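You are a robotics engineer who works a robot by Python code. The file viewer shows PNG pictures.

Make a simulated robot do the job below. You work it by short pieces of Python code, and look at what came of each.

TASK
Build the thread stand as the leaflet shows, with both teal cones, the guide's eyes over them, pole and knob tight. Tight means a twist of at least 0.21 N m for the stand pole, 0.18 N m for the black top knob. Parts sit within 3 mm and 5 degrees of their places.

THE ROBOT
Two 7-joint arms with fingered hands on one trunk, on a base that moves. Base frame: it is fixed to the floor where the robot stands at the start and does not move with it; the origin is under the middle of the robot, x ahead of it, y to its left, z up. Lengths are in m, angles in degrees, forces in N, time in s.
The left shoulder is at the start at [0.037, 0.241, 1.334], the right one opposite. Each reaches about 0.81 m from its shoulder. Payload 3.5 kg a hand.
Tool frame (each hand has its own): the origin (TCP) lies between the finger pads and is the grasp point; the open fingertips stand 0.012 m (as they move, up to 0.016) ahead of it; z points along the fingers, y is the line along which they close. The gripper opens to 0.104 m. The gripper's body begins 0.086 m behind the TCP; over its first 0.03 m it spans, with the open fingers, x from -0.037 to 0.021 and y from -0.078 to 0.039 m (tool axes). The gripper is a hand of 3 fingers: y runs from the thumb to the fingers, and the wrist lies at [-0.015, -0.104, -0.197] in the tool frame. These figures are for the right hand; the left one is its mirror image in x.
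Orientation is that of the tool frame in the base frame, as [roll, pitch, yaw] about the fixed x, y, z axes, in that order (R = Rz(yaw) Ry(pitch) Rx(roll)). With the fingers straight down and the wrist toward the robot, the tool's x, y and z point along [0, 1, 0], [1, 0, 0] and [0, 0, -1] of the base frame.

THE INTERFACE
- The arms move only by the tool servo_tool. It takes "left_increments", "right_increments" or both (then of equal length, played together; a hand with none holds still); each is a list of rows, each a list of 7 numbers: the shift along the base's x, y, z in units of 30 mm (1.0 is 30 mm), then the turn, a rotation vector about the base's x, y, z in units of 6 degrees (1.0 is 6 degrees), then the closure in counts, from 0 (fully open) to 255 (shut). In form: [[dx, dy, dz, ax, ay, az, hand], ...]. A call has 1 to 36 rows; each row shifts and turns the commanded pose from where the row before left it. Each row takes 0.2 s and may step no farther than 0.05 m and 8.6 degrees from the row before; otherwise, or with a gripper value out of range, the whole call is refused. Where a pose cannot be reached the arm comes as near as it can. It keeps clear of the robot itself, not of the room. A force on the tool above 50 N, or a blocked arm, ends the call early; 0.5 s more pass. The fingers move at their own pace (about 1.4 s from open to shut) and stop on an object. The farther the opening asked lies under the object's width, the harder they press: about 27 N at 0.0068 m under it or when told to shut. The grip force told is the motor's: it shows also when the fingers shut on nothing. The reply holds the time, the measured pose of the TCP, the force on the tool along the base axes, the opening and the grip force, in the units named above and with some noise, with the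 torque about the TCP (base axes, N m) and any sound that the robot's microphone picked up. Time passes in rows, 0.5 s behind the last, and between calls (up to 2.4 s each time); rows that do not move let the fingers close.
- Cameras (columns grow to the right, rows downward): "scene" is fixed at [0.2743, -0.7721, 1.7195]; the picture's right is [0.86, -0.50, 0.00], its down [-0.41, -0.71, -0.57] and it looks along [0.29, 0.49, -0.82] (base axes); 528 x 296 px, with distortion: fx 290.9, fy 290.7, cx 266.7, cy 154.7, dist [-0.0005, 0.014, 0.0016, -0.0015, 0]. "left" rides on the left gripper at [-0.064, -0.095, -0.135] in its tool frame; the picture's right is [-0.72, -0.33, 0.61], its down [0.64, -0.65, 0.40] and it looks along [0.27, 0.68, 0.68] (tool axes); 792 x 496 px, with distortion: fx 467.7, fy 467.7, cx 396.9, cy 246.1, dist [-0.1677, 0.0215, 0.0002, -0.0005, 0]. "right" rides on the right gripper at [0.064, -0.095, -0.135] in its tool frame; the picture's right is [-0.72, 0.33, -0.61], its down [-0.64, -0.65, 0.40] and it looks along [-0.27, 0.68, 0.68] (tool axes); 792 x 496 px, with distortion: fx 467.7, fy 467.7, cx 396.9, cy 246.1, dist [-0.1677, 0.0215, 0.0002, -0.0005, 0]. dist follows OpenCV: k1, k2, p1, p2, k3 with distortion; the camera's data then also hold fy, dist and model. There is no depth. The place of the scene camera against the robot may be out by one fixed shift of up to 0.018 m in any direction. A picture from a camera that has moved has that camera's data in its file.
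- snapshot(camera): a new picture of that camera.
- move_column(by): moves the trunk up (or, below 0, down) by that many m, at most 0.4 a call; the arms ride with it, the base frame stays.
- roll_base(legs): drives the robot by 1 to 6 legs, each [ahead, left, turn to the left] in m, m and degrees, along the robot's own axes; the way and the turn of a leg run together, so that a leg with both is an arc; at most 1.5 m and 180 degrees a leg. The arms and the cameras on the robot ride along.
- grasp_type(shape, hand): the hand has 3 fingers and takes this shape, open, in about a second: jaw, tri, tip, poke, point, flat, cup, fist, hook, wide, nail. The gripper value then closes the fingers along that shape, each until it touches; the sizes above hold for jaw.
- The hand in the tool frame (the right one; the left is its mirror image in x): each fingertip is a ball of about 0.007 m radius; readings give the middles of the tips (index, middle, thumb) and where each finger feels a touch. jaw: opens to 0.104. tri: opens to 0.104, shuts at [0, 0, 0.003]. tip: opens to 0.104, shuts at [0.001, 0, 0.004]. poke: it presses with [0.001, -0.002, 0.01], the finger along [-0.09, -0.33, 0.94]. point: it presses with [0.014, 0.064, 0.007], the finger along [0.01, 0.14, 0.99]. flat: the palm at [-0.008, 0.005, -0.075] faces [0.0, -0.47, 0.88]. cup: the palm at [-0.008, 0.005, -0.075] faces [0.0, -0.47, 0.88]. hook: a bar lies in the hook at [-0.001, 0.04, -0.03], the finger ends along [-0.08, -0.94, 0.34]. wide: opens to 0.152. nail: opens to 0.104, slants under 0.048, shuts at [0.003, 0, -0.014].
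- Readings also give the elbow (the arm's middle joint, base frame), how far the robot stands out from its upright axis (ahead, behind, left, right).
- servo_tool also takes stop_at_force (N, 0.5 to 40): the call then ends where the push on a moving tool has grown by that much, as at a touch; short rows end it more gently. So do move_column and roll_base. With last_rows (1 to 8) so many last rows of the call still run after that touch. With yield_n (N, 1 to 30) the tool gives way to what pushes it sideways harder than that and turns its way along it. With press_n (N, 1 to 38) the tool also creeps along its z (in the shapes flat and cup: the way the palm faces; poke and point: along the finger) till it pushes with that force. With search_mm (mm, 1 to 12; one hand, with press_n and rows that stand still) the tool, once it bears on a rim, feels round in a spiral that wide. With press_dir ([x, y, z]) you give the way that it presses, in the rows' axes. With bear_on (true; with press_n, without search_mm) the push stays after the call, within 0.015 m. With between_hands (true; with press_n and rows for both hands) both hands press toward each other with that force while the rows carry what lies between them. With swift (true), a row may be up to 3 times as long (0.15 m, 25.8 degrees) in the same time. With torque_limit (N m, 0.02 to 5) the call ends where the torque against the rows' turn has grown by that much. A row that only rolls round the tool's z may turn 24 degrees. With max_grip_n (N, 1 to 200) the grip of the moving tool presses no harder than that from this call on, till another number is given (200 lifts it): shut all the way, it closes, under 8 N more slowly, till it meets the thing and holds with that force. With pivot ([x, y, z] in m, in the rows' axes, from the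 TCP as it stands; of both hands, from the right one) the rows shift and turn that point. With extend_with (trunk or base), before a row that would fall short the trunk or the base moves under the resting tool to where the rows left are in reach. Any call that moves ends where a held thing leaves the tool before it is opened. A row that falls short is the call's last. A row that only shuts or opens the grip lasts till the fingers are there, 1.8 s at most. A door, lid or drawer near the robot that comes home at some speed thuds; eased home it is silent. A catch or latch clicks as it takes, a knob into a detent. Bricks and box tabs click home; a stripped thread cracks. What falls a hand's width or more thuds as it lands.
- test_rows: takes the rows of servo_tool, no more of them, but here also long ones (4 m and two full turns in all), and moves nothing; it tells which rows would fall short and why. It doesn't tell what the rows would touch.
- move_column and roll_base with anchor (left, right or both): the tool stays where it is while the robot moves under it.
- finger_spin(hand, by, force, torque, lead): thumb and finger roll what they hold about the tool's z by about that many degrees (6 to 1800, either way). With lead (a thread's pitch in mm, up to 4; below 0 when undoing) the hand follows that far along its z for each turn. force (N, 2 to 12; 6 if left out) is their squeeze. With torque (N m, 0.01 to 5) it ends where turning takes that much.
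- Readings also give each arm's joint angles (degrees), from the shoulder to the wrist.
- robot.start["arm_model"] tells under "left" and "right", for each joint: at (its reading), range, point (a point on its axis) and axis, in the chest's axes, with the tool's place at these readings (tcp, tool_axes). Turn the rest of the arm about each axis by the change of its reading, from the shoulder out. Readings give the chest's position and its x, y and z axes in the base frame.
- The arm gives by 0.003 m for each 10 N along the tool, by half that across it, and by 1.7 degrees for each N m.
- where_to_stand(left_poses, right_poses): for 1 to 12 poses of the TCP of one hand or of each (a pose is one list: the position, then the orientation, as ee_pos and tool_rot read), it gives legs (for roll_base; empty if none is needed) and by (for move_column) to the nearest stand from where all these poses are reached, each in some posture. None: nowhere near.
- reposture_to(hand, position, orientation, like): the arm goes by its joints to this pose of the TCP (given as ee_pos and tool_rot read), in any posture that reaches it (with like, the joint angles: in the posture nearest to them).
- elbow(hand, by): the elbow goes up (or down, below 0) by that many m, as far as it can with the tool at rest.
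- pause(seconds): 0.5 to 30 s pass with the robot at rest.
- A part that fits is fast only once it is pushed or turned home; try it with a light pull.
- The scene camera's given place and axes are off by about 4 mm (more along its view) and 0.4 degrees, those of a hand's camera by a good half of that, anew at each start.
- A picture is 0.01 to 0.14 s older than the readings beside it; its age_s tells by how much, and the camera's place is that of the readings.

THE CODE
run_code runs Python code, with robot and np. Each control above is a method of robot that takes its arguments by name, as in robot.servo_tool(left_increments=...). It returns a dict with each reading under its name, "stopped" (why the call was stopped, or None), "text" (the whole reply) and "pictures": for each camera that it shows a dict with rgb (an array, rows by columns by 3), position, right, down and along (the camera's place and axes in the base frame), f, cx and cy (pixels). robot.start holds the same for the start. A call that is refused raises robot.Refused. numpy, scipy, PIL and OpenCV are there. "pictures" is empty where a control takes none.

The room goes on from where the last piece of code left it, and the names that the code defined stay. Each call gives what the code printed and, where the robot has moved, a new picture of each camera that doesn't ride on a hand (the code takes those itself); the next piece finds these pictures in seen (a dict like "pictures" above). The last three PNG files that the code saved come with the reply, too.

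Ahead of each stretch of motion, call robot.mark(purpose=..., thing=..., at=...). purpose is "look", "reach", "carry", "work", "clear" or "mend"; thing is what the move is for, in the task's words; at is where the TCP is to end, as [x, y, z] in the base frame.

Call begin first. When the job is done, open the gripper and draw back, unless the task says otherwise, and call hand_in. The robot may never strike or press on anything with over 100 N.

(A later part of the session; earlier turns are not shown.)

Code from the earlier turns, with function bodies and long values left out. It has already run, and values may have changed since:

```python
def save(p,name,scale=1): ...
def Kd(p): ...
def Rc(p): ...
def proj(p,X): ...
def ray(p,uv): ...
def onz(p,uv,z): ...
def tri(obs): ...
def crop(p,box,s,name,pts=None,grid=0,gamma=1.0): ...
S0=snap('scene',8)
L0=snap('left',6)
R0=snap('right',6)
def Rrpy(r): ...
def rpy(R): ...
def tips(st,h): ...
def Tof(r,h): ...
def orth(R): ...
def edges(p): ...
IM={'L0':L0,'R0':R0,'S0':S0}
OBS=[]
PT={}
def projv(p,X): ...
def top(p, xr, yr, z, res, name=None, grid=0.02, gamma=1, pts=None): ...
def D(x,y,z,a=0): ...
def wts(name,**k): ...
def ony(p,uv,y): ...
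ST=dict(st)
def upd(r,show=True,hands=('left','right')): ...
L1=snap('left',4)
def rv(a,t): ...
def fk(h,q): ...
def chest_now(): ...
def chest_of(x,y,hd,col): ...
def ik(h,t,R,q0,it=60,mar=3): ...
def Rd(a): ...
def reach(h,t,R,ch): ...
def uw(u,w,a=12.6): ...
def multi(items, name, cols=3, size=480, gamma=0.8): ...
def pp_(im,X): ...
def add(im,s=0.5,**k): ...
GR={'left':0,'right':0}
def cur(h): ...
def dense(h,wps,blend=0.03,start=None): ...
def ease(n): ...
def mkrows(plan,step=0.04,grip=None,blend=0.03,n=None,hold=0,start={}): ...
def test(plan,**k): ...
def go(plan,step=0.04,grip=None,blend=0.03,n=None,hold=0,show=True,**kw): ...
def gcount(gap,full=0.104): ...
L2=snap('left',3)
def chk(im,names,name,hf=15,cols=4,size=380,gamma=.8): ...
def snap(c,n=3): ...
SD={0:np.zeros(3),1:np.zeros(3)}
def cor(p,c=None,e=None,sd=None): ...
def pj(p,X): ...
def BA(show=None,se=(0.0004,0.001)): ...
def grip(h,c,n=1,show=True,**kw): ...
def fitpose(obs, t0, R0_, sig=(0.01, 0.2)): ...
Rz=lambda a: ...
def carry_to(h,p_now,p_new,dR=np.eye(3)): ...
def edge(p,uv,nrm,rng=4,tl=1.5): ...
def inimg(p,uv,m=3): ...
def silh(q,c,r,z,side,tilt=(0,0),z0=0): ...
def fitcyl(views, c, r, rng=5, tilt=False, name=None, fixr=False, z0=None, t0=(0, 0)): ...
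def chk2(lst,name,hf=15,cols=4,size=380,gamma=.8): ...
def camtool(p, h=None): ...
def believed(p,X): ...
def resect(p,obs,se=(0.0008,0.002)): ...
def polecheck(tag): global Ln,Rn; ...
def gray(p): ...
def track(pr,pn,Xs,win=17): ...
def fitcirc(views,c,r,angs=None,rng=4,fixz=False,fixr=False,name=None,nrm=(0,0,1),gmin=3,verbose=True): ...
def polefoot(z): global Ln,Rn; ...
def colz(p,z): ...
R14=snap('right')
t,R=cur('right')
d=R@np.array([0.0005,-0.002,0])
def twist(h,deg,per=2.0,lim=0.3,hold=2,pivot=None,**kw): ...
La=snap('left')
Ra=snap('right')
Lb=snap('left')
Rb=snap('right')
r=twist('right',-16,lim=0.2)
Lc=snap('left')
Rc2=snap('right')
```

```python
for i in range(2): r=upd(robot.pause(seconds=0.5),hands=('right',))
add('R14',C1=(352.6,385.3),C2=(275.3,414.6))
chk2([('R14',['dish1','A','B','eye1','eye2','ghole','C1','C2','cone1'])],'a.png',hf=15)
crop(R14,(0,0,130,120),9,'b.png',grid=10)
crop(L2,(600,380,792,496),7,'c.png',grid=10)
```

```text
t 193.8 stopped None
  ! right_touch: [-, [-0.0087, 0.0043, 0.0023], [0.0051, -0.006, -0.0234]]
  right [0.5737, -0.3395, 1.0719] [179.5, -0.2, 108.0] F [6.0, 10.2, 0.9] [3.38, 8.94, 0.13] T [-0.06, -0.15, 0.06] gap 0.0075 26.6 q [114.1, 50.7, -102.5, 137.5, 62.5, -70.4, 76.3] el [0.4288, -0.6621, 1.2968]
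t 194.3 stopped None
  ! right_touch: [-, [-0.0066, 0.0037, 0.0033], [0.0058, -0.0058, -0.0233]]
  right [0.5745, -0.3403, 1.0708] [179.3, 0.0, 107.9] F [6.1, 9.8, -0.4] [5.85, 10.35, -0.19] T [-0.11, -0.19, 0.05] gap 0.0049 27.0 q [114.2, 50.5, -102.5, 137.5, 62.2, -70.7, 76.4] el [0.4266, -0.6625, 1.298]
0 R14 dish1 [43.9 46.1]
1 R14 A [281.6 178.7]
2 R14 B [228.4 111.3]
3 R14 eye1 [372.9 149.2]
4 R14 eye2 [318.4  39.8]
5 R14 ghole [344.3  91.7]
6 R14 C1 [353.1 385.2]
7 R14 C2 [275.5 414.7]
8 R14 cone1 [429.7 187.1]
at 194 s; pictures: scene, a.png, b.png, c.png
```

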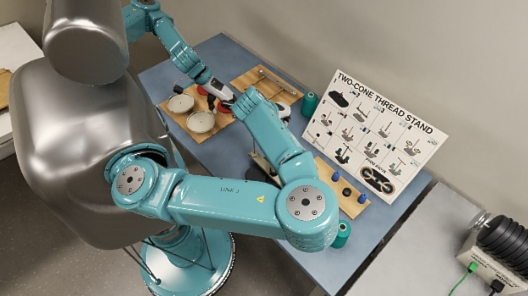

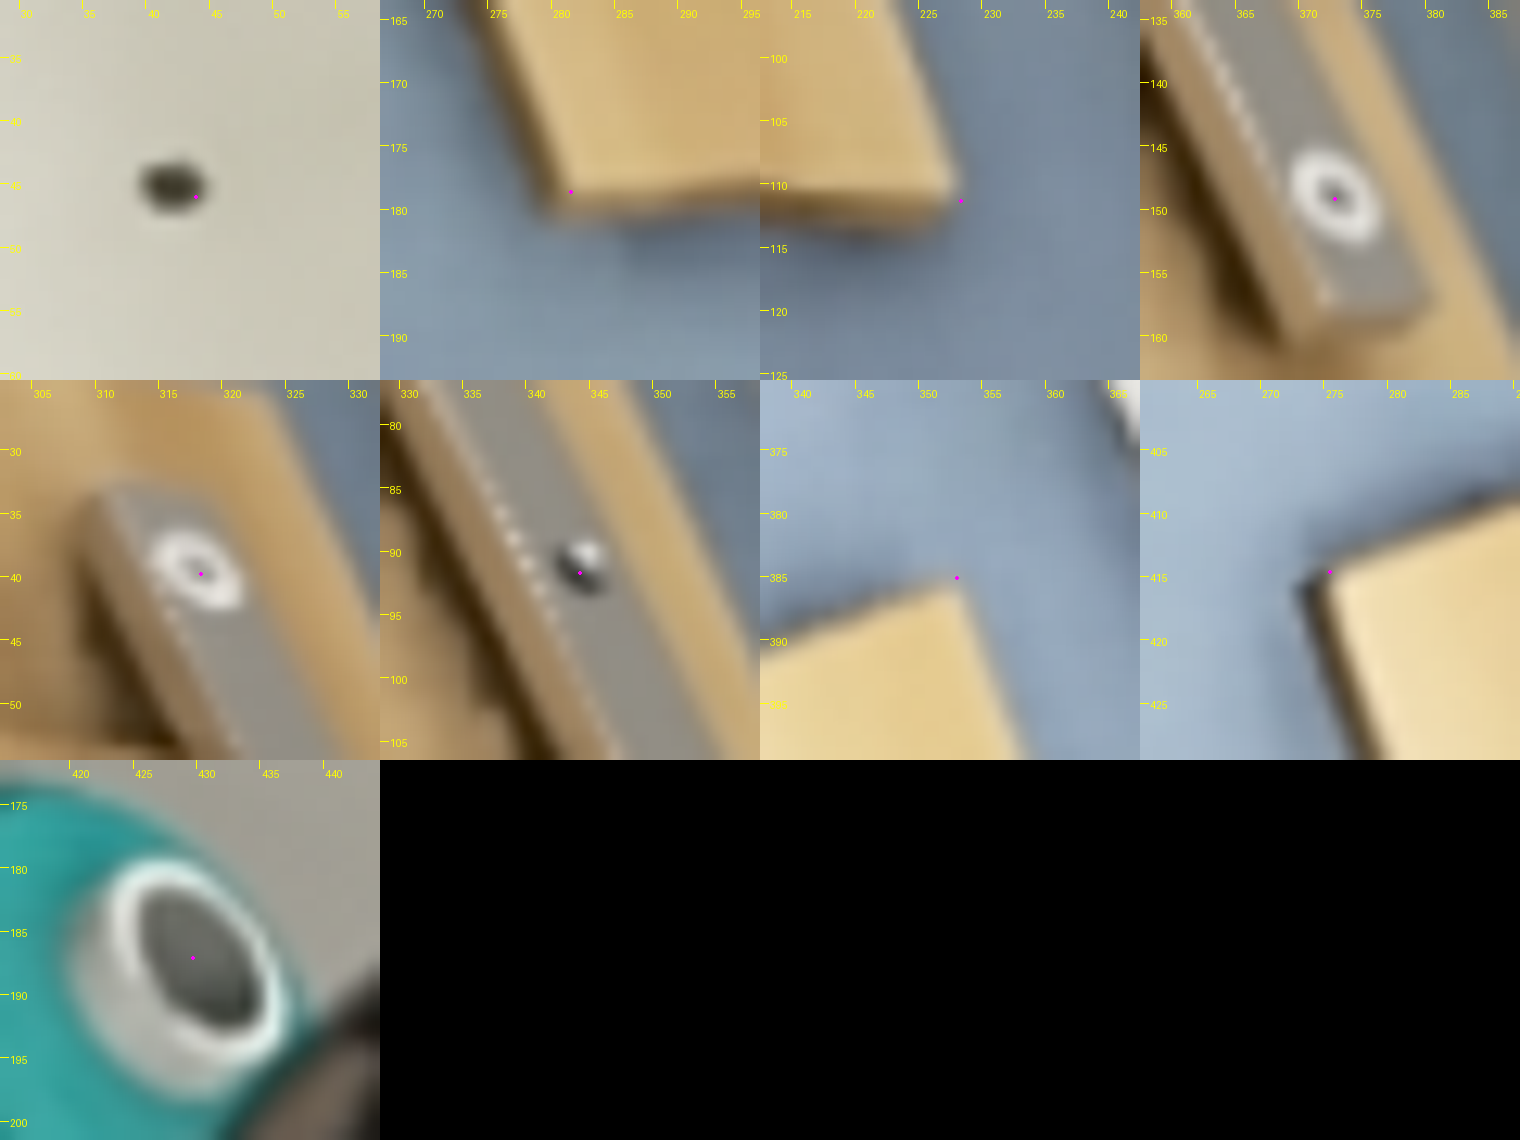

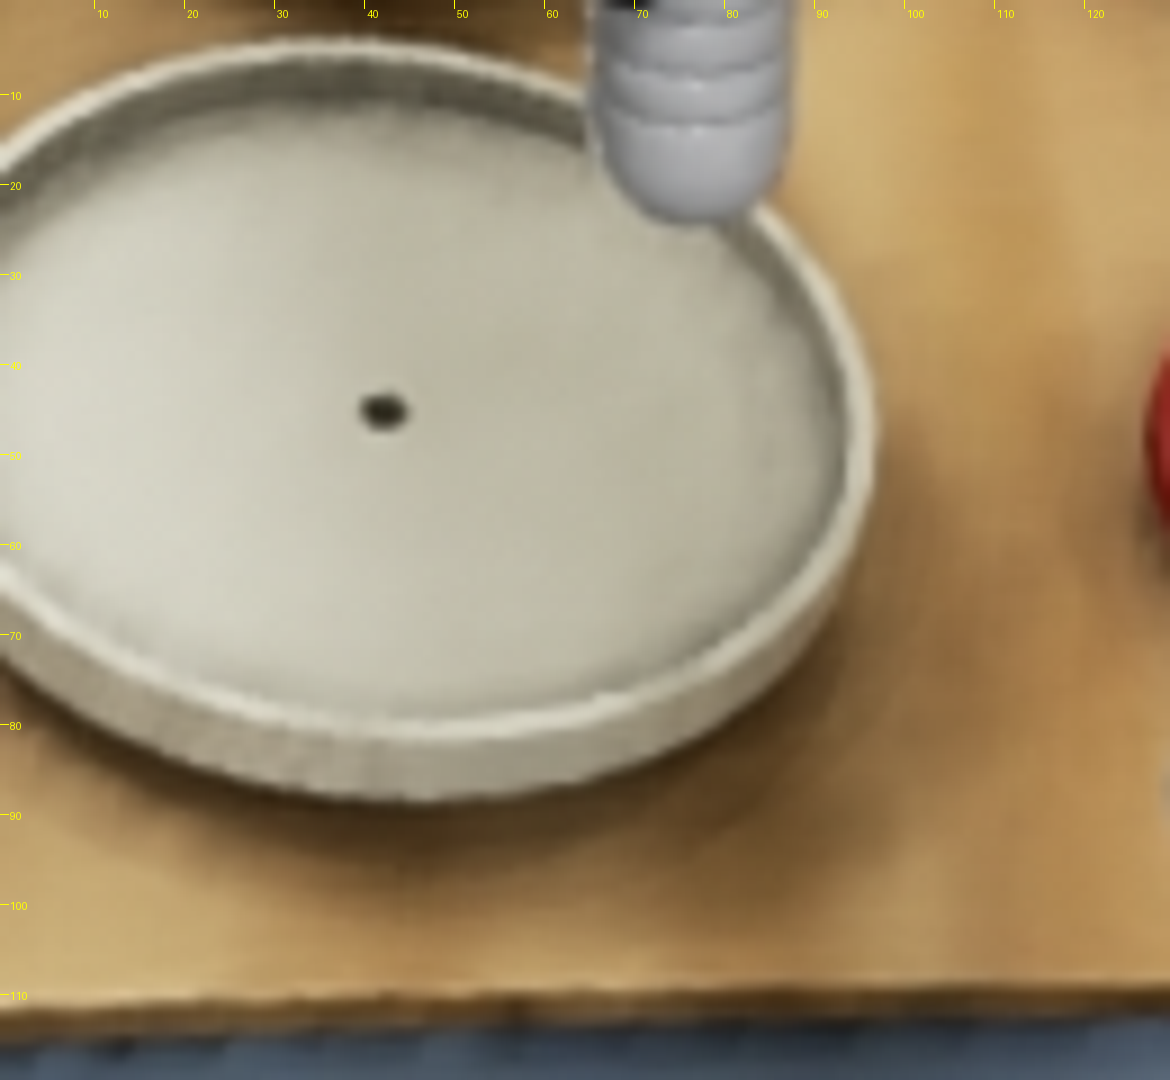

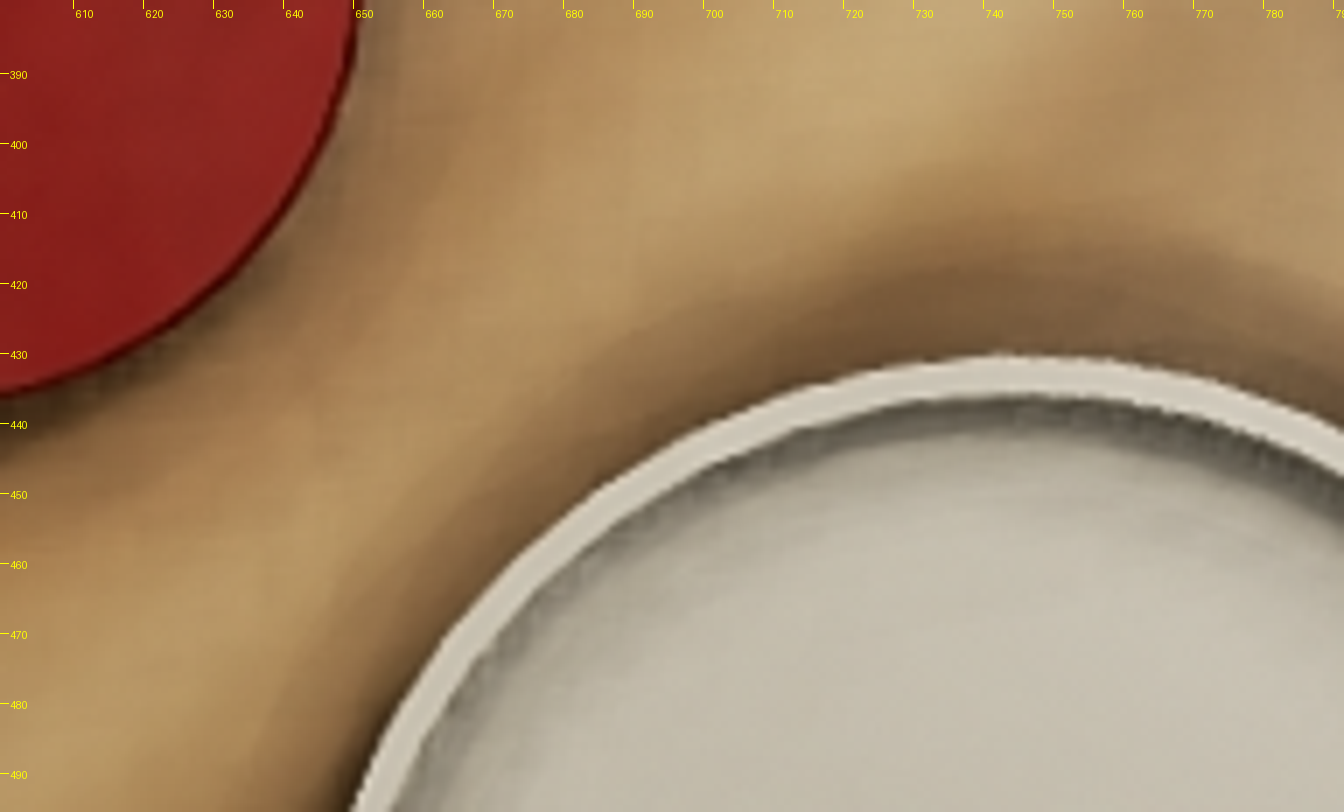

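```python
La=snap('left')
robot.mark(purpose='clear',thing='stand pole',at=[0.574,-0.341,1.071])
r=grip('right',gcount(0.05),n=1); print(r['right_fingertips'])
Lb=snap('left'); Rb=snap('right')
multi([(Lc,(540,130),130),(La,(540,130),130),(Lb,(540,130),130),(Lc,(508,80),30),(La,(508,80),30),(Lb,(508,80),30)],'a.png',3,500,gamma=.6)
crop(Rb,(0,0,792,496),1.8,'b.png',grid=50)
```

```text
t 195.9 stopped None
  right [0.5746, -0.3417, 1.0709] [179.3, 0.0, 107.9] F [0.4, 0.3, -0.4] [1.83, 2.56, -1.15] T [-0.03, 0.01, -0.01] gap 0.0514 0.0 q [114.1, 50.5, -102.5, 137.3, 62.2, -70.7, 76.4] el [0.4298, -0.663, 1.2999]
[[0.0085, 0.0315, 0.0047], [-0.0092, 0.033, 0.0041], [-0.0008, -0.0332, 0.0034]]
at 196 s; pictures: scene, a.png, b.png
```

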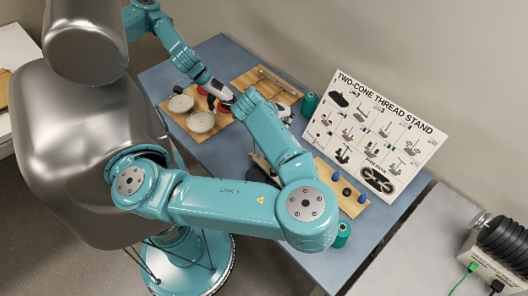

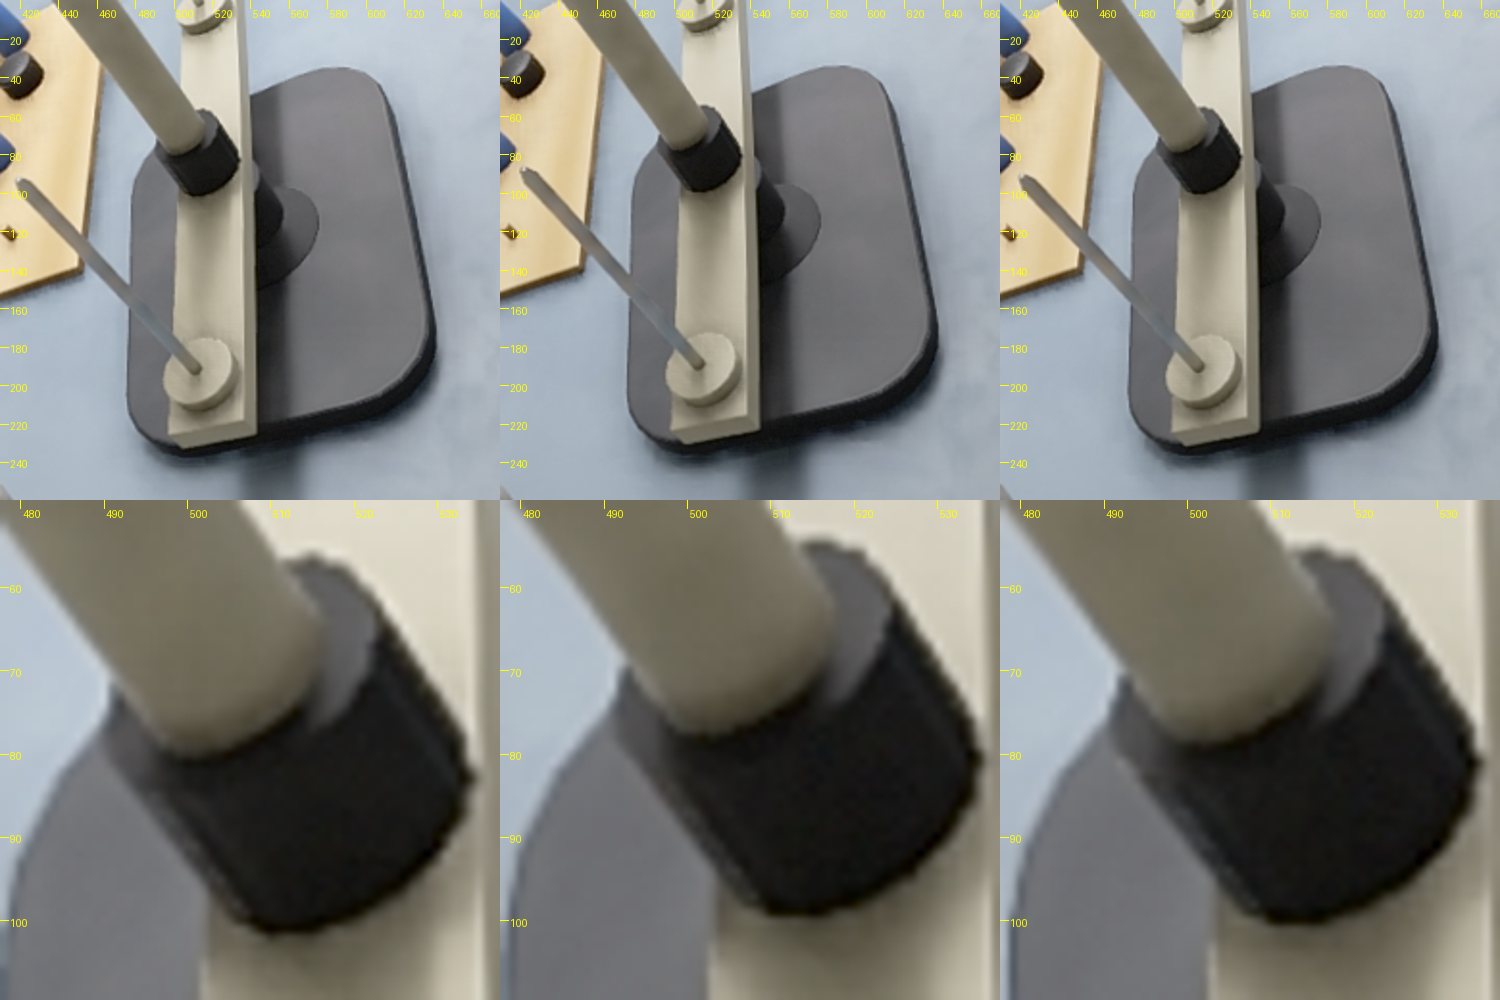

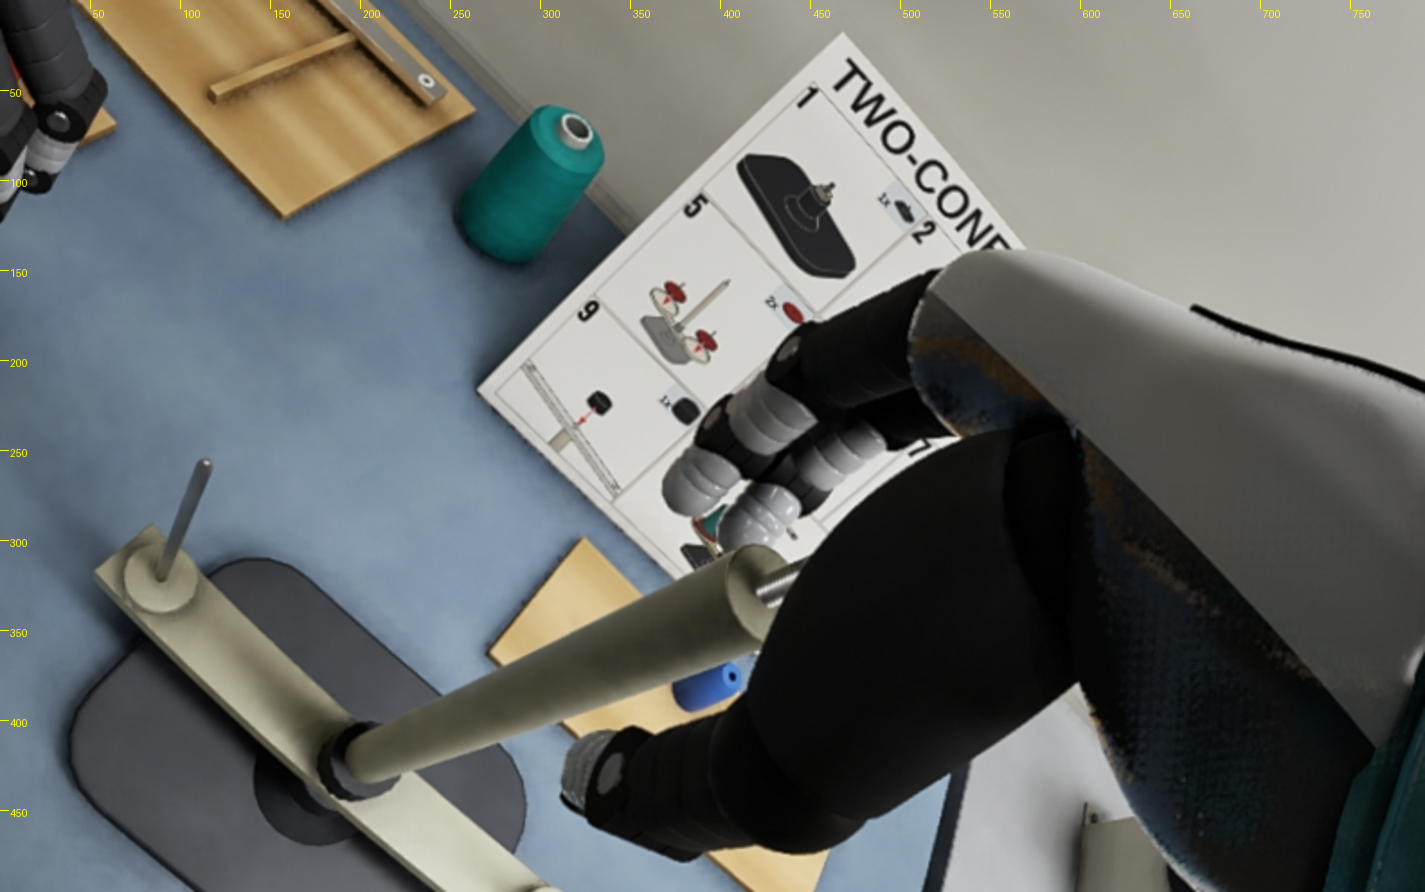

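```python
OBS[:]=[o for o in OBS if o[0] not in('stud',) or o[1] not in('R14',)]
add('R14',dish1=(42.1,45.2),A=(281.2,178.5),B=(228.2,110.6),eye1=(372.9,148.9),eye2=(318,39.5),cone1=(430,187.2))
BA(show=['dish1','dish2','pad1','pad2'],se=(0.0008,0.002))
d1=fitcirc([(R14,np.r_[np.arange(-130,-20,8),np.arange(20,60,8)]),(L0,np.arange(-100,60,8)),(L1,np.arange(-100,60,8)),(R0,np.arange(-100,-30,8))],PT['dish1']+[0,0,.011],.0605,rng=3,name='a.png')
d2=fitcirc([(L2,np.arange(-70,70,5)),(S0,np.arange(-60,120,10))],PT['dish2']+[0,0,.011],d1[3],rng=3,fixr=True)
p1=fitcirc([(L2,np.arange(-60,60,8)),(L0,np.arange(-80,80,8)),(L1,np.arange(-100,30,8))],PT['pad1'],.044,rng=4)
p2=fitcirc([(L2,np.arange(-80,100,8))],PT['pad2'],.044,rng=4,fixz=True)
print(onz(cor(R14),[(47,81.7)],d1[2]),onz(cor(R14),[(47,88.4)],d1[2]-.013),onz(cor(R14),[(47,88.4)],d1[2]-.011))
crop(R0,(0,0,100,110),8,'b.png',grid=10)
for a in (50,70):
  wts('A%d'%a,left_poses=[D(.426,.195,.81,-20),D(.562,.222,.8,0),D(.552,-.24,.98,0),D(.552,-.24,.9,0)],right_poses=[D(.459,.047,.81,a),D(.595,.075,.8,a),D(.596,-.447,.98,15),D(.596,-.447,.9,15)])
  for T in [(.459,.047,.81),(.595,.075,.8)]:
    test({'right':[((.574,-.342,1.15),),((T[0]+.03,T[1]-.08,1.05),Rd(a)),(T,)],'left':[((.5,.1,1.0),),((.45,.3,1.0),Rd(0)),((.45,.3,1.0),)]},n=36)
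```

```text
left [-2.1877 -2.1724 -3.5122] [ 0.1877 -0.1924 -0.0436]
right [0.1687 0.3214 1.9956] [-0.0467 -0.3449  0.0918]
scene [11.3587  1.9884 -5.9266] [ 0.1922 -0.3945 -0.1315]
stands {0: (array([0.4, 0.1]), np.float64(-0.07))}
{'L3': ([-1.1, 0.1, 0.1], [-0.01, 0.08, 0.01]), 'L4': ([-0.1, -0.5, -0.1], [-0.04, 0.01, 0.01]), 'L6': ([0.4, -0.9, 0.0], [-0.07, -0.03, -0.07]), 'L9': ([0.0, 0.4, -2.1], [0.05, 0.12, 0.02]), 'R0': ([0.0, -0.6, -0.2], [-0.02, 0.0, -0.13]), 'R1': ([-0.1, 0.2, -0.2], [0.01, -0.06, 0.03]), 'R10': ([0.5, -0.4, 0.1], [-0.04, -0.04, -0.03]), 'R12': ([-0.2, 0.1, 0.3], [0.0, -0.07, 0.05]), 'R14': ([0.2, 0.1, -0.2], [-0.03, -0.02, 0.0]), 'R3': ([-0.1, 0.4, -0.1], [0.01, 0.02, 0.04]), 'R6': ([-0.2, 0.3, 0.0], [0.02, 0.05, -0.01]), 'R9': ([-0.4, 0.1, 0.0], [-0.01, 0.05, 0.03])}
dish1 [0.4557 0.045  0.8029] sd [1.1 4.6 4.6] [('S0', [-0.2, 0.1]), ('R14', [0.1, 0.0])]
dish2 [0.423  0.1922 0.8029] sd [2.6 6.  4.7] [('S0', [0.0, -0.0])]
pad1 [0.5924 0.0752 0.8015] sd [1.1 0.9 1.5] [('L0', [0.0, -0.2]), ('S0', [0.3, -0.4]), ('L1', [0.1, 0.0]), ('L2', [0.0, 0.1])]
pad2 [0.559  0.222  0.8014] sd [1.2 1.2 1.6] [('S0', [-0.0, 0.0]), ('L1', [-0.4, 0.7]), ('L2', [0.0, -0.1])]
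cost 45.87644023351663 236
circle [0.4533 0.0442 0.812 ] r 0.0599 n 58 med 0.29
circle [0.4236 0.1927 0.7964] r 0.0599 n 38 med 0.73
circle [0.5917 0.0758 0.8018] r 0.0445 n 52 med 0.17
circle [0.559  0.2226 0.8014] r 0.0441 n 23 med 0.04
[ 0.4682 -0.0135  0.812 ] [ 0.4691 -0.0109  0.799 ] [ 0.4691 -0.0126  0.801 ]
A50 {'text': 'legs: [[-0.075, 0.0, 0.0], [0.0, 0.0, 15.0]]\nby: -0.3', 'legs': [[-0.075, 0.0, 0.0], [0.0, 0.0, 15.0]], 'by': -0.3}
every row is in reach
left fingertips at the last pose, as now bent (base frame): [[0.486, 0.295, 0.997], [0.486, 0.312, 0.997], [0.411, 0.301, 0.998]]
right fingertips at the last pose, as now bent (base frame): [[0.47, 0.075, 0.806], [0.484, 0.064, 0.806], [0.435, 0.018, 0.808]]
right hand would fall short: row 32, 33, 34, 35, 36 (row 32: joint 2 at its end (1 is at the shoulder); short by 0.016 m and 0.0 degrees; no clear posture reaches the last pose from here; it does with the base -0.071 m ahead and 0.071 to the left and the trunk moved by -0.15; with extend_with the robot looks for a place from which the rows are in reach)
left fingertips at the last pose, as now bent (base frame): [[0.486, 0.295, 0.997], [0.486, 0.312, 0.997], [0.411, 0.301, 0.998]]
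right fingertips at the last pose, as now bent (base frame): [[0.606, 0.104, 0.796], [0.621, 0.093, 0.796], [0.572, 0.047, 0.798]]
A70 {'text': 'legs: [[-0.075, 0.0, 0.0], [0.0, 0.0, 15.0]]\nby: -0.3', 'legs': [[-0.075, 0.0, 0.0], [0.0, 0.0, 15.0]], 'by': -0.3}
every row is in reach
left fingertips at the last pose, as now bent (base frame): [[0.486, 0.295, 0.997], [0.486, 0.312, 0.997], [0.411, 0.301, 0.998]]
right fingertips at the last pose, as now bent (base frame): [[0.459, 0.077, 0.806], [0.476, 0.072, 0.806], [0.446, 0.012, 0.808]]
right hand would fall short: row 32, 33, 34, 35, 36 (row 32: joint 2 at its end (1 is at the shoulder); short by 0.018 m and 0.0 degrees; the last pose is in reach with the trunk moved by -0.25 m; with extend_with the robot looks for a place from which the rows are in reach)
left fingertips at the last pose, as now bent (base frame): [[0.486, 0.295, 0.997], [0.486, 0.312, 0.997], [0.411, 0.301, 0.998]]
right fingertips at the last pose, as now bent (base frame): [[0.595, 0.107, 0.796], [0.613, 0.102, 0.796], [0.582, 0.041, 0.798]]
at 196 s; pictures: scene, a.png, b.png
```

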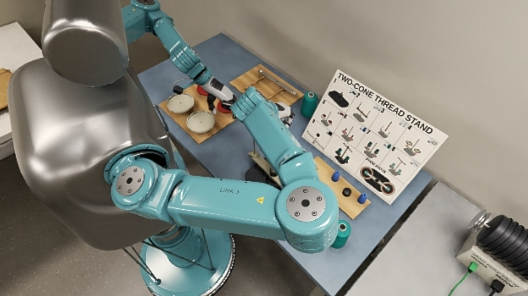

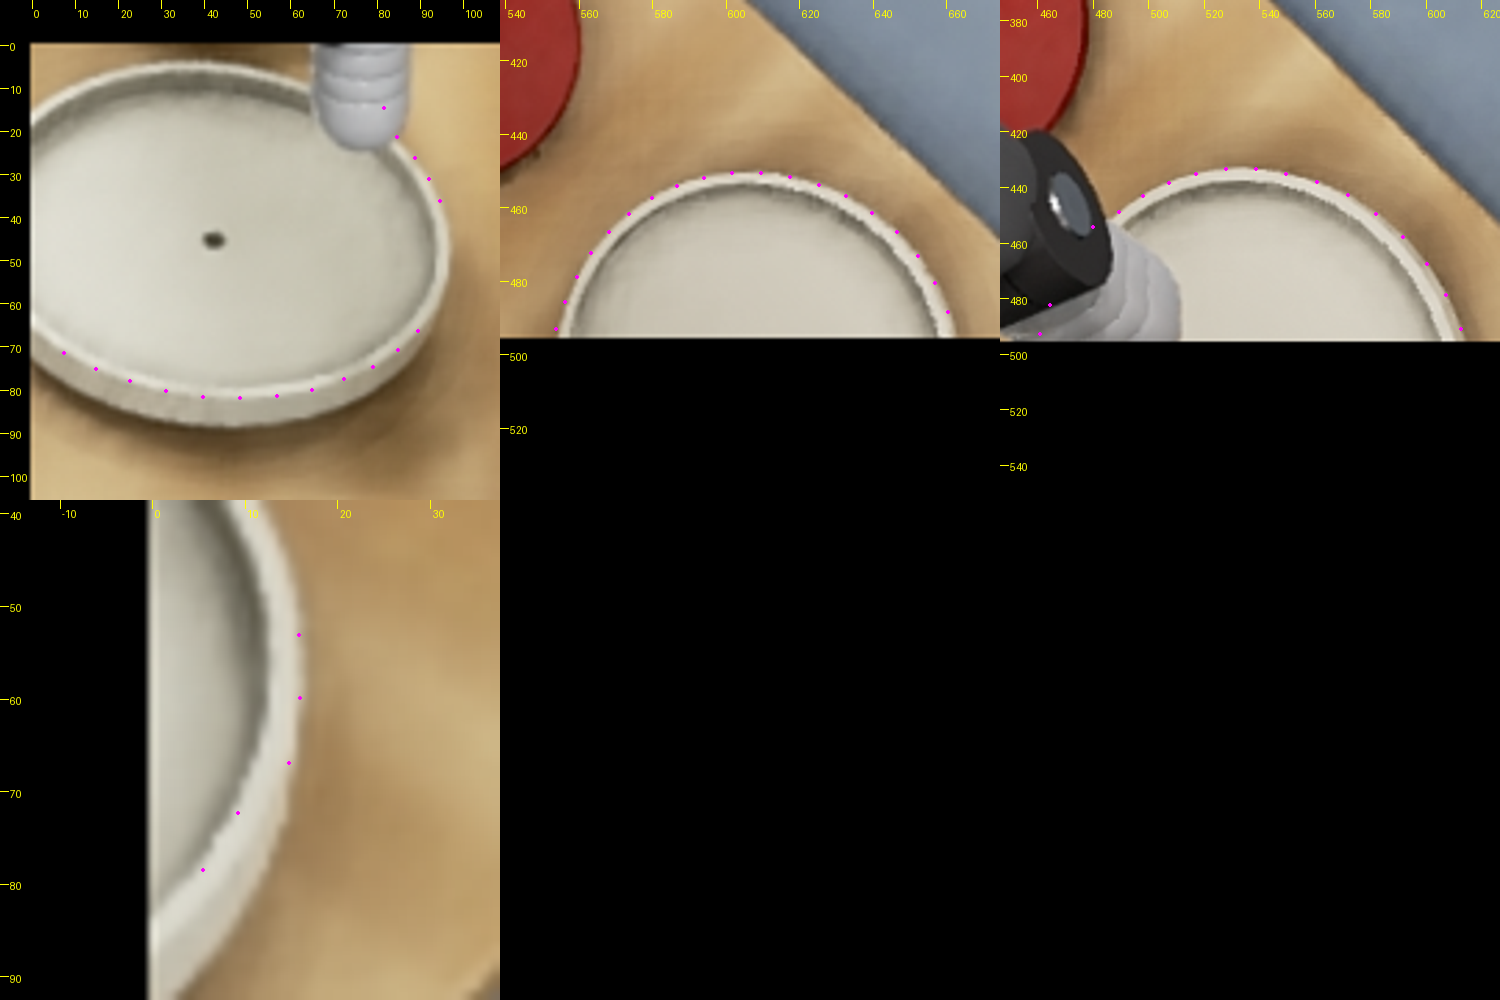

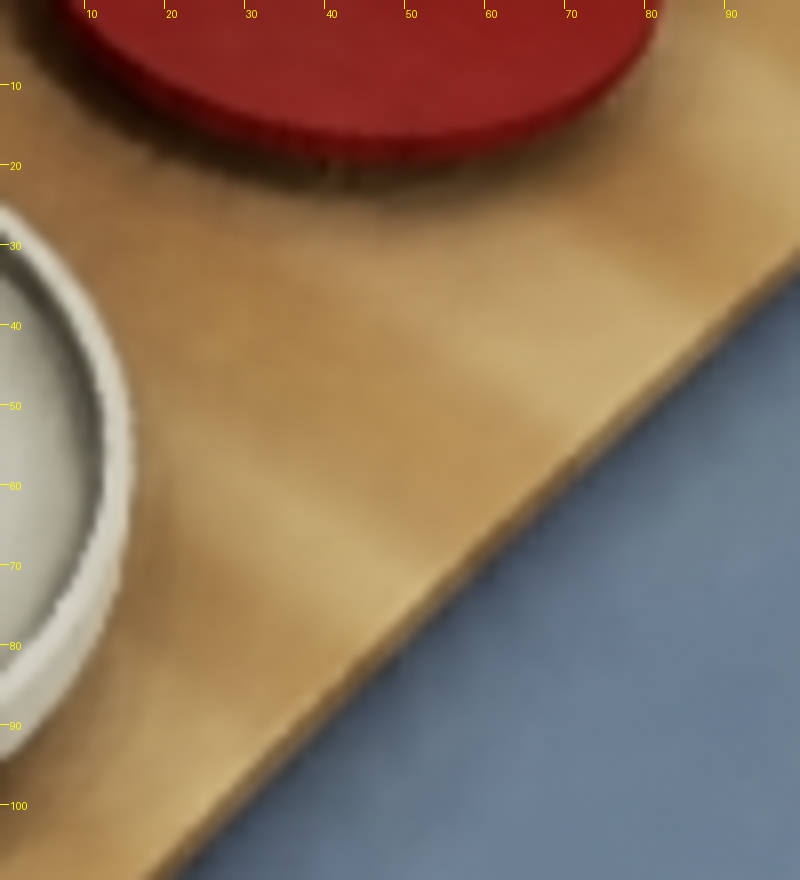

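```python
T3=[('left','dishfar',(.423,.192,.81),[12,-20,-50]),('left','padfar',(.559,.222,.80),[12,-20]),('left','Lsp',(.552,-.24,.98),[0,12,-15]),('left','LspLo',(.552,-.24,.89),[0,12,-15]),
('right','dishnear',(.4545,.044,.81),[45,60]),('right','padnear',(.592,.075,.8),[45,60]),('right','Rsp',(.596,-.447,.98),[15,25]),('right','RspLo',(.596,-.447,.89),[15,25]),('right','over',(.56,-.34,1.15),[35,50]),
('right','blue1',(.775,-.449,.815),[30,45]),('right','blue2',(.80,-.567,.815),[15,30]),('right','Lsp',(.552,-.24,1.0),[12,0]),('right','LspLo',(.552,-.24,.9),[12,0]),('right','cone2',(.639,-.628,.87),[12]),('right','Rcone',(.596,-.447,1.06),[12]),
('left','cone1',(.884,-.124,.87),[0,-15]),('left','guide',(.85,.14,.803),[15]),('left','guideC',(.863,.093,.803),[15]),('left','guideput',(.562,-.296,1.11),[11.5]),('left','guideputC',(.573,-.345,1.11),[11.5]),('right','knobpick',(.773,-.517,.8),[20,40]),('right','knob',(.573,-.345,1.13),[30,50])]
for (x,y,hd) in [(.148,-.15,0),(.148,-.15,3),(.155,-.18,4),(.135,-.15,2),(.14,-.12,0)]:
    print((x,y,hd),'u=%.3f'%(.976*x+.218*y))
    out=[]
    for h,n,t,As in T3:
        s=''
        for c in (0,-.1,-.2):
            e=min(reach(h,t,Rd(a),chest_of(x,y,hd,c))[0] for a in As); s+=' %d'%(e*1000)
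        out.append('%s.%s:%s'%(h[0],n,s))
    print('   ',' | '.join(out))
```

```text
(0.148, -0.15, 0) u=0.112
    l.dishfar: 0 0 0 | l.padfar: 0 0 0 | l.Lsp: 0 0 0 | l.LspLo: 0 0 0 | r.dishnear: 0 0 0 | r.padnear: 40 0 0 | r.Rsp: 0 0 0 | r.RspLo: 0 0 0 | r.over: 0 0 0 | r.blue1: 30 0 0 | r.blue2: 67 1 0 | r.Lsp: 0 0 0 | r.LspLo: 0 0 0 | r.cone2: 0 0 0 | r.Rcone: 0 0 0 | l.cone1: 89 39 0 | l.guide: 66 3 0 | l.guideC: 76 12 0 | l.guideput: 0 0 0 | l.guideputC: 21 21 21 | r.knobpick: 46 0 0 | r.knob: 0 0 0
(0.148, -0.15, 3) u=0.112
    l.dishfar: 0 0 0 | l.padfar: 0 0 0 | l.Lsp: 0 0 0 | l.LspLo: 0 0 0 | r.dishnear: 0 0 0 | r.padnear: 30 0 0 | r.Rsp: 0 0 0 | r.RspLo: 0 0 0 | r.over: 0 0 0 | r.blue1: 19 0 0 | r.blue2: 58 0 0 | r.Lsp: 0 0 0 | r.LspLo: 0 0 4 | r.cone2: 0 0 0 | r.Rcone: 0 0 0 | l.cone1: 100 47 10 | l.guide: 78 13 0 | l.guideC: 85 25 0 | l.guideput: 0 0 0 | l.guideputC: 43 43 42 | r.knobpick: 33 0 0 | r.knob: 0 0 0
(0.155, -0.18, 4) u=0.112
    l.dishfar: 0 0 0 | l.padfar: 0 0 0 | l.Lsp: 0 0 0 | l.LspLo: 0 0 0 | r.dishnear: 0 0 0 | r.padnear: 44 0 0 | r.Rsp: 0 0 0 | r.RspLo: 0 0 0 | r.over: 0 0 0 | r.blue1: 6 0 0 | r.blue2: 41 0 0 | r.Lsp: 0 0 0 | r.LspLo: 0 0 0 | r.cone2: 0 0 0 | r.Rcone: 0 0 0 | l.cone1: 91 39 2 | l.guide: 78 12 0 | l.guideC: 84 22 0 | l.guideput: 0 0 0 | l.guideputC: 15 15 15 | r.knobpick: 13 0 0 | r.knob: 0 0 0
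(0.135, -0.15, 2) u=0.099
    l.dishfar: 0 0 0 | l.padfar: 0 0 0 | l.Lsp: 0 0 0 | l.LspLo: 0 0 0 | r.dishnear: 0 0 0 | r.padnear: 39 0 0 | r.Rsp: 0 0 0 | r.RspLo: 0 0 0 | r.over: 0 0 0 | r.blue1: 37 0 0 | r.blue2: 68 4 0 | r.Lsp: 0 0 0 | r.LspLo: 0 0 0 | r.cone2: 0 0 0 | r.Rcone: 0 0 0 | l.cone1: 106 57 18 | l.guide: 84 21 0 | l.guideC: 92 30 0 | l.guideput: 0 0 0 | l.guideputC: 41 40 38 | r.knobpick: 50 0 0 | r.knob: 0 0 0
(0.14, -0.12, 0) u=0.110
    l.dishfar: 0 0 0 | l.padfar: 0 0 0 | l.Lsp: 0 0 0 | l.LspLo: 0 0 0 | r.dishnear: 0 0 0 | r.padnear: 24 0 0 | r.Rsp: 0 0 0 | r.RspLo: 0 0 0 | r.over: 0 0 0 | r.blue1: 46 0 0 | r.blue2: 76 16 0 | r.Lsp: 0 0 0 | r.LspLo: 0 0 0 | r.cone2: 0 0 0 | r.Rcone: 0 0 0 | l.cone1: 103 52 14 | l.guide: 72 8 0 | l.guideC: 82 22 0 | l.guideput: 8 8 8 | l.guideputC: 58 55 50 | r.knobpick: 61 0 0 | r.knob: 0 0 0
at 196 s; pictures: none, as the robot has not moved
```

```python
t,R=cur('right')
plan={'right':[(t+[0,0,0.085],Rd(20)),((0.535,-0.22,1.165),Rd(45))],'left':[((0.49,0.05,0.98),Rd(-30)),((0.465,0.22,0.97),Rd(-20))]}
test(plan)
robot.mark(purpose='reach',thing='dish',at=[0.4545,0.044,0.81])
go(plan,step=0.04,blend=0.03)
upd(robot.grasp_type(shape='wide',hand='right'),hands=('right',)); upd(robot.grasp_type(shape='wide',hand='left'),hands=('left',)); GR.update(left=0,right=0)
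print(ST['left_fingertips'],ST['right_fingertips'])
r=upd(robot.roll_base(legs=[[-0.012,0.055,0.5]])); print(r['robot x, y, heading'],r['chest position'])
STAND=2; SD[2]=np.zeros(3)
L16=snap('left'); R16=snap('right'); IM.update(L16=L16,R16=R16)
names=['A','B','dish1','dish2','pad1','pad2','eye1','eye2','C1','C2','spL']
crop(L16,(0,0,792,496),1.8,'a.png',grid=50,pts=pp_('L16',[PT[n] for n in names[:8]]));crop(R16,(0,0,792,496),1.8,'b.png',grid=50,pts=pp_('R16',[PT[n] for n in names]))
```

```text
left hand would fall short: row 2, 3, 4, 5, 6, 7, 8 (row 2: joint 4 at its end (1 is at the shoulder); short by 0.015 m and 1.0 degrees; another posture of the arm reaches the last pose; with extend_with the robot looks for a place from which the rows are in reach)
left fingertips at the last pose, as now bent (base frame): [[0.497, 0.203, 0.967], [0.503, 0.218, 0.967], [0.429, 0.234, 0.968]]
right fingertips at the last pose, as now bent (base frame): [[0.549, -0.193, 1.16], [0.563, -0.205, 1.16], [0.51, -0.247, 1.162]]
t 196.8 stopped None
  right [0.5726, -0.3443, 1.0999] [180.0, 0.0, 108.4] F [0.0, -0.3, 0.1]  T [0.04, -0.01, 0.04] gap 0.0512 0.2 q [117.6, 51.3, -99.3, 136.1, 69.9, -71.9, 72.2] el [0.4203, -0.6635, 1.3097]
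  left [0.5081, -0.0835, 0.973] [-179.8, -0.2, 47.4] F [-0.6, 0.3, -0.1]  T [0.01, -0.01, -0.01] gap 0.0592 0.0 q [78.9, 57.7, -89.8, 143.9, 45.6, -63.3, 50.1] el [0.3932, 0.2721, 1.1843]
t 197.7 stopped None
  right [0.5724, -0.3442, 1.1001] [180.0, 0.0, 108.4] F [1.4, -0.4, -0.5]  T [-0.02, -0.01, -0.04] gap 0.148 0.0 q [117.6, 51.3, -99.3, 136.1, 70.0, -71.9, 72.2] el [0.4203, -0.6635, 1.3097]
t 198.6 stopped None
  left [0.5083, -0.0834, 0.9733] [-179.9, -0.2, 47.4] F [-0.5, 0.4, -0.3]  T [0.0, 0.01, 0.03] gap 0.1486 0.0 q [79.0, 57.6, -89.8, 143.8, 45.7, -63.3, 50.1] el [0.3932, 0.2721, 1.1843]
[[-0.0057, 0.0806, -0.0129], [0.0116, 0.0824, -0.0126], [-0.0005, -0.0822, -0.0126]] [[0.0054, 0.0816, -0.0136], [-0.0111, 0.0829, -0.0129], [0.0023, -0.0833, -0.0149]]
t 199.8 stopped None
  left [0.4933, -0.0264, 0.9719] [-179.9, -0.3, 47.9] F [-0.3, 0.5, 0.8]  T [-0.02, 0.04, -0.02] gap 0.1515 0.0 q [79.0, 57.6, -89.8, 143.8, 45.7, -63.3, 50.1] el [0.3744, 0.3288, 1.1827]
  right [0.5611, -0.2853, 1.1006] [-179.9, 0.0, 108.9] F [-0.5, 0.4, 0.3]  T [-0.03, -0.04, 0.02] gap 0.1517 0.0 q [117.7, 51.2, -99.2, 136.1, 70.1, -72.0, 72.3] el [0.4107, -0.6066, 1.3098]
[0.1512, -0.1533, 0.7] [0.1863, -0.1534, 1.2392]
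at 200 s; pictures: scene, a.png, b.png
```

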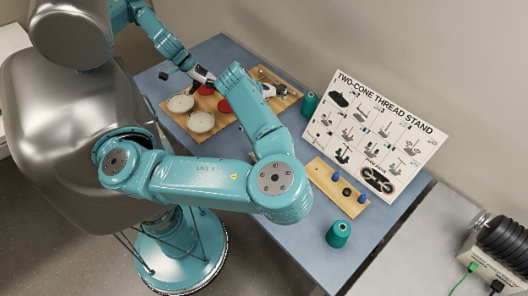

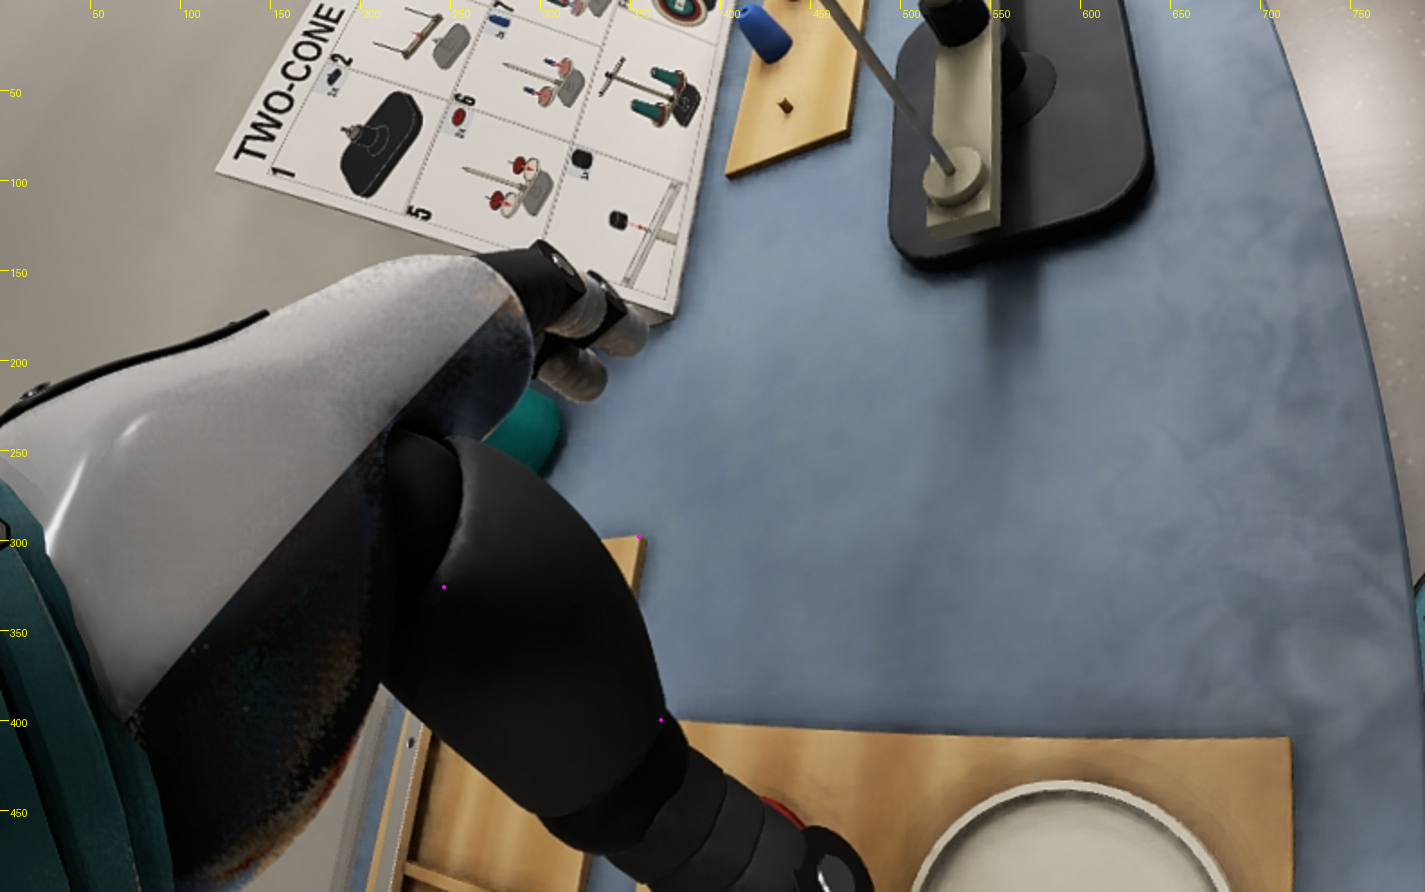

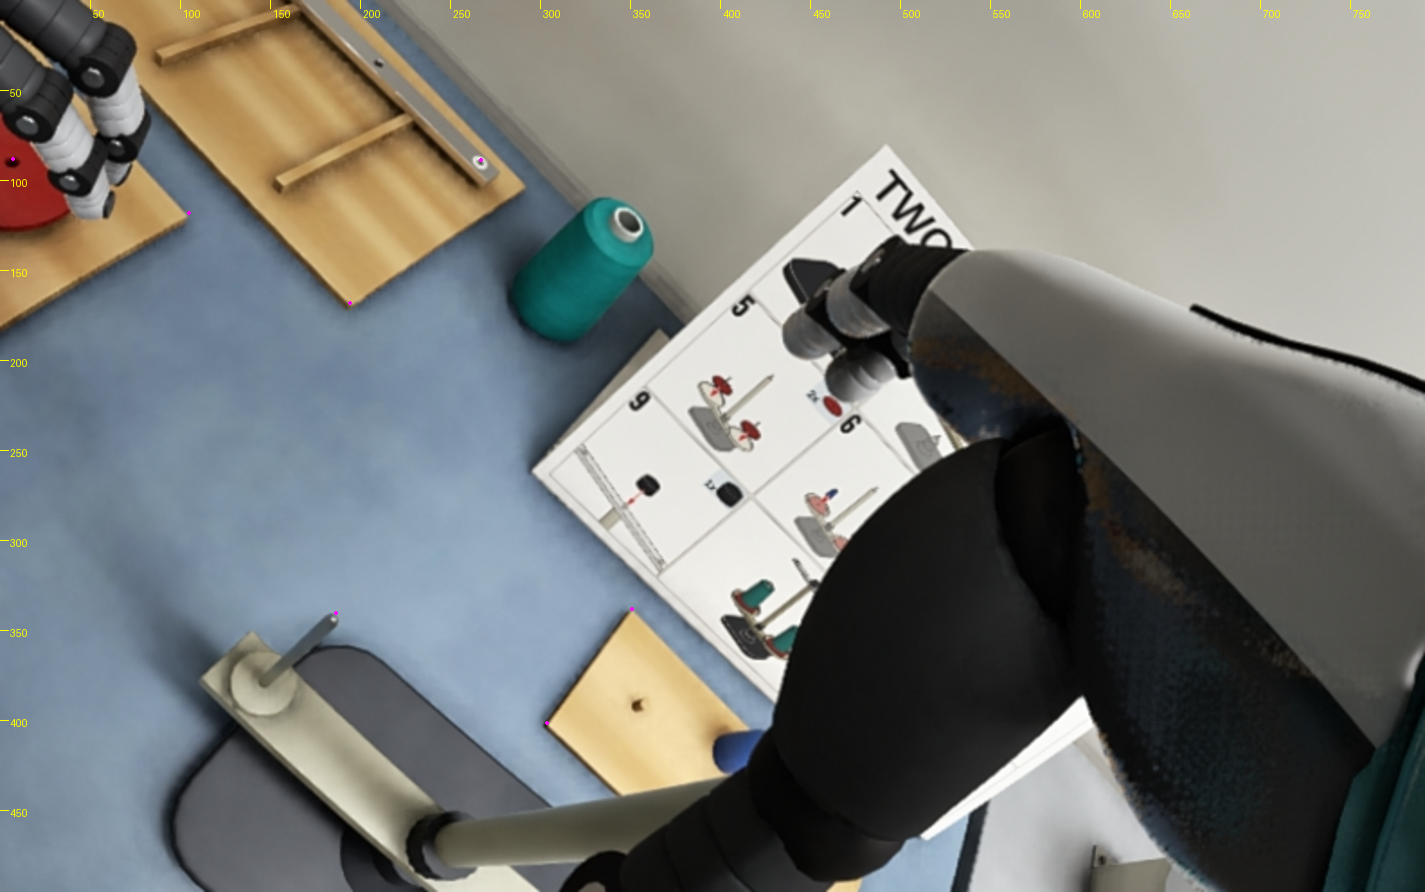

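```python
_go=go
def go(plan,step=0.04,grip=None,blend=0.03,n=None,hold=0,show=True,force=False,**kw):
    r=robot.test_rows(**mkrows(plan,step,grip,blend,n,0))
    if 'every row is in reach' not in r['text'] and not force:
        print(r['text']); raise RuntimeError('not in reach')
    r=_go(plan,step,grip,blend,n,hold,show,**kw)
    if not r['stopped']:
        for h,w in plan.items():
            P_=[x[0] for x in w if x[0] is not None]
            if P_ and np.linalg.norm(cur(h)[0]-np.array(P_[-1]))>0.008 and not any(k in kw for k in('press_n','yield_n')): raise RuntimeError('ended short '+h)
    return r
def links(h):
    cp,cR=chest_now(); t,R,P_,A_=fk(h,ST[h+'_joint angles']); return cp+P_@cR.T
def clear(h,axis=(0.572,-0.345),ztop=1.115):
    P_=links(h); pts=np.r_[np.linspace(P_[1],P_[3],15),np.linspace(P_[3],P_[5],15),np.linspace(P_[5],P_[6],4)]
    d=np.hypot(np.linalg.norm(pts[:,:2]-axis,axis=1),np.clip(pts[:,2]-ztop,0,None)); return round(d.min(),3),pts[d.argmin()]
plan={'right':[((0.555,-0.27,1.14),Rd(22)),((0.49,-0.06,1.14),Rd(48)),((0.462,0.03,1.06),Rd(50))],'left':[((0.54,0.09,0.98),Rd(-30)),((0.52,0.24,0.98),Rd(-20)),((0.46,0.30,0.97),Rd(-20))]}
test(plan)
```

```text
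every row is in reach
left fingertips at the last pose, as now bent (base frame): [[0.536, 0.266, 0.985], [0.542, 0.282, 0.984], [0.382, 0.328, 0.986]]
right fingertips at the last pose, as now bent (base frame): [[0.51, 0.096, 1.075], [0.524, 0.086, 1.074], [0.407, -0.034, 1.076]]
at 200 s; pictures: scene
```

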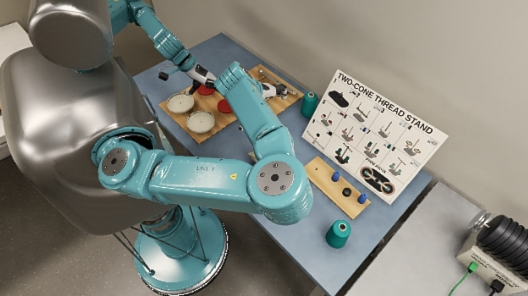

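```python
go(plan,step=0.04,blend=0.04)
print(clear('right'))
L17=snap('left'); R17=snap('right'); IM.update(L17=L17,R17=R17)
crop(L17,(0,0,792,496),1.8,'a.png',grid=50,pts=pp_('L17',[PT[n] for n in names[:8]]));crop(R17,(0,0,792,496),1.8,'b.png',grid=50,pts=pp_('R17',[PT[n] for n in names[:8]]))
```

```text
t 202.8 stopped None
  right [0.4622, 0.0296, 1.0591] [179.9, 0.0, 140.1] F [0.0, -0.5, 0.3]  T [0.02, -0.02, 0.0] gap 0.1517 0.2 q [106.4, -7.4, -92.7, 108.0, 62.8, -69.9, 74.1] el [0.5032, -0.3205, 1.2844]
  left [0.4598, 0.2987, 0.9699] [179.8, 0.1, 69.6] F [0.7, 0.1, 0.3]  T [-0.01, -0.02, -0.02] gap 0.1515 0.1 q [77.9, 114.1, -92.4, 125.4, 95.3, -33.9, -16.0] el [0.104, 0.3735, 1.2617]
(np.float64(0.186), array([ 0.5017, -0.3225,  1.2855]))
at 203 s; pictures: scene, a.png, b.png
```

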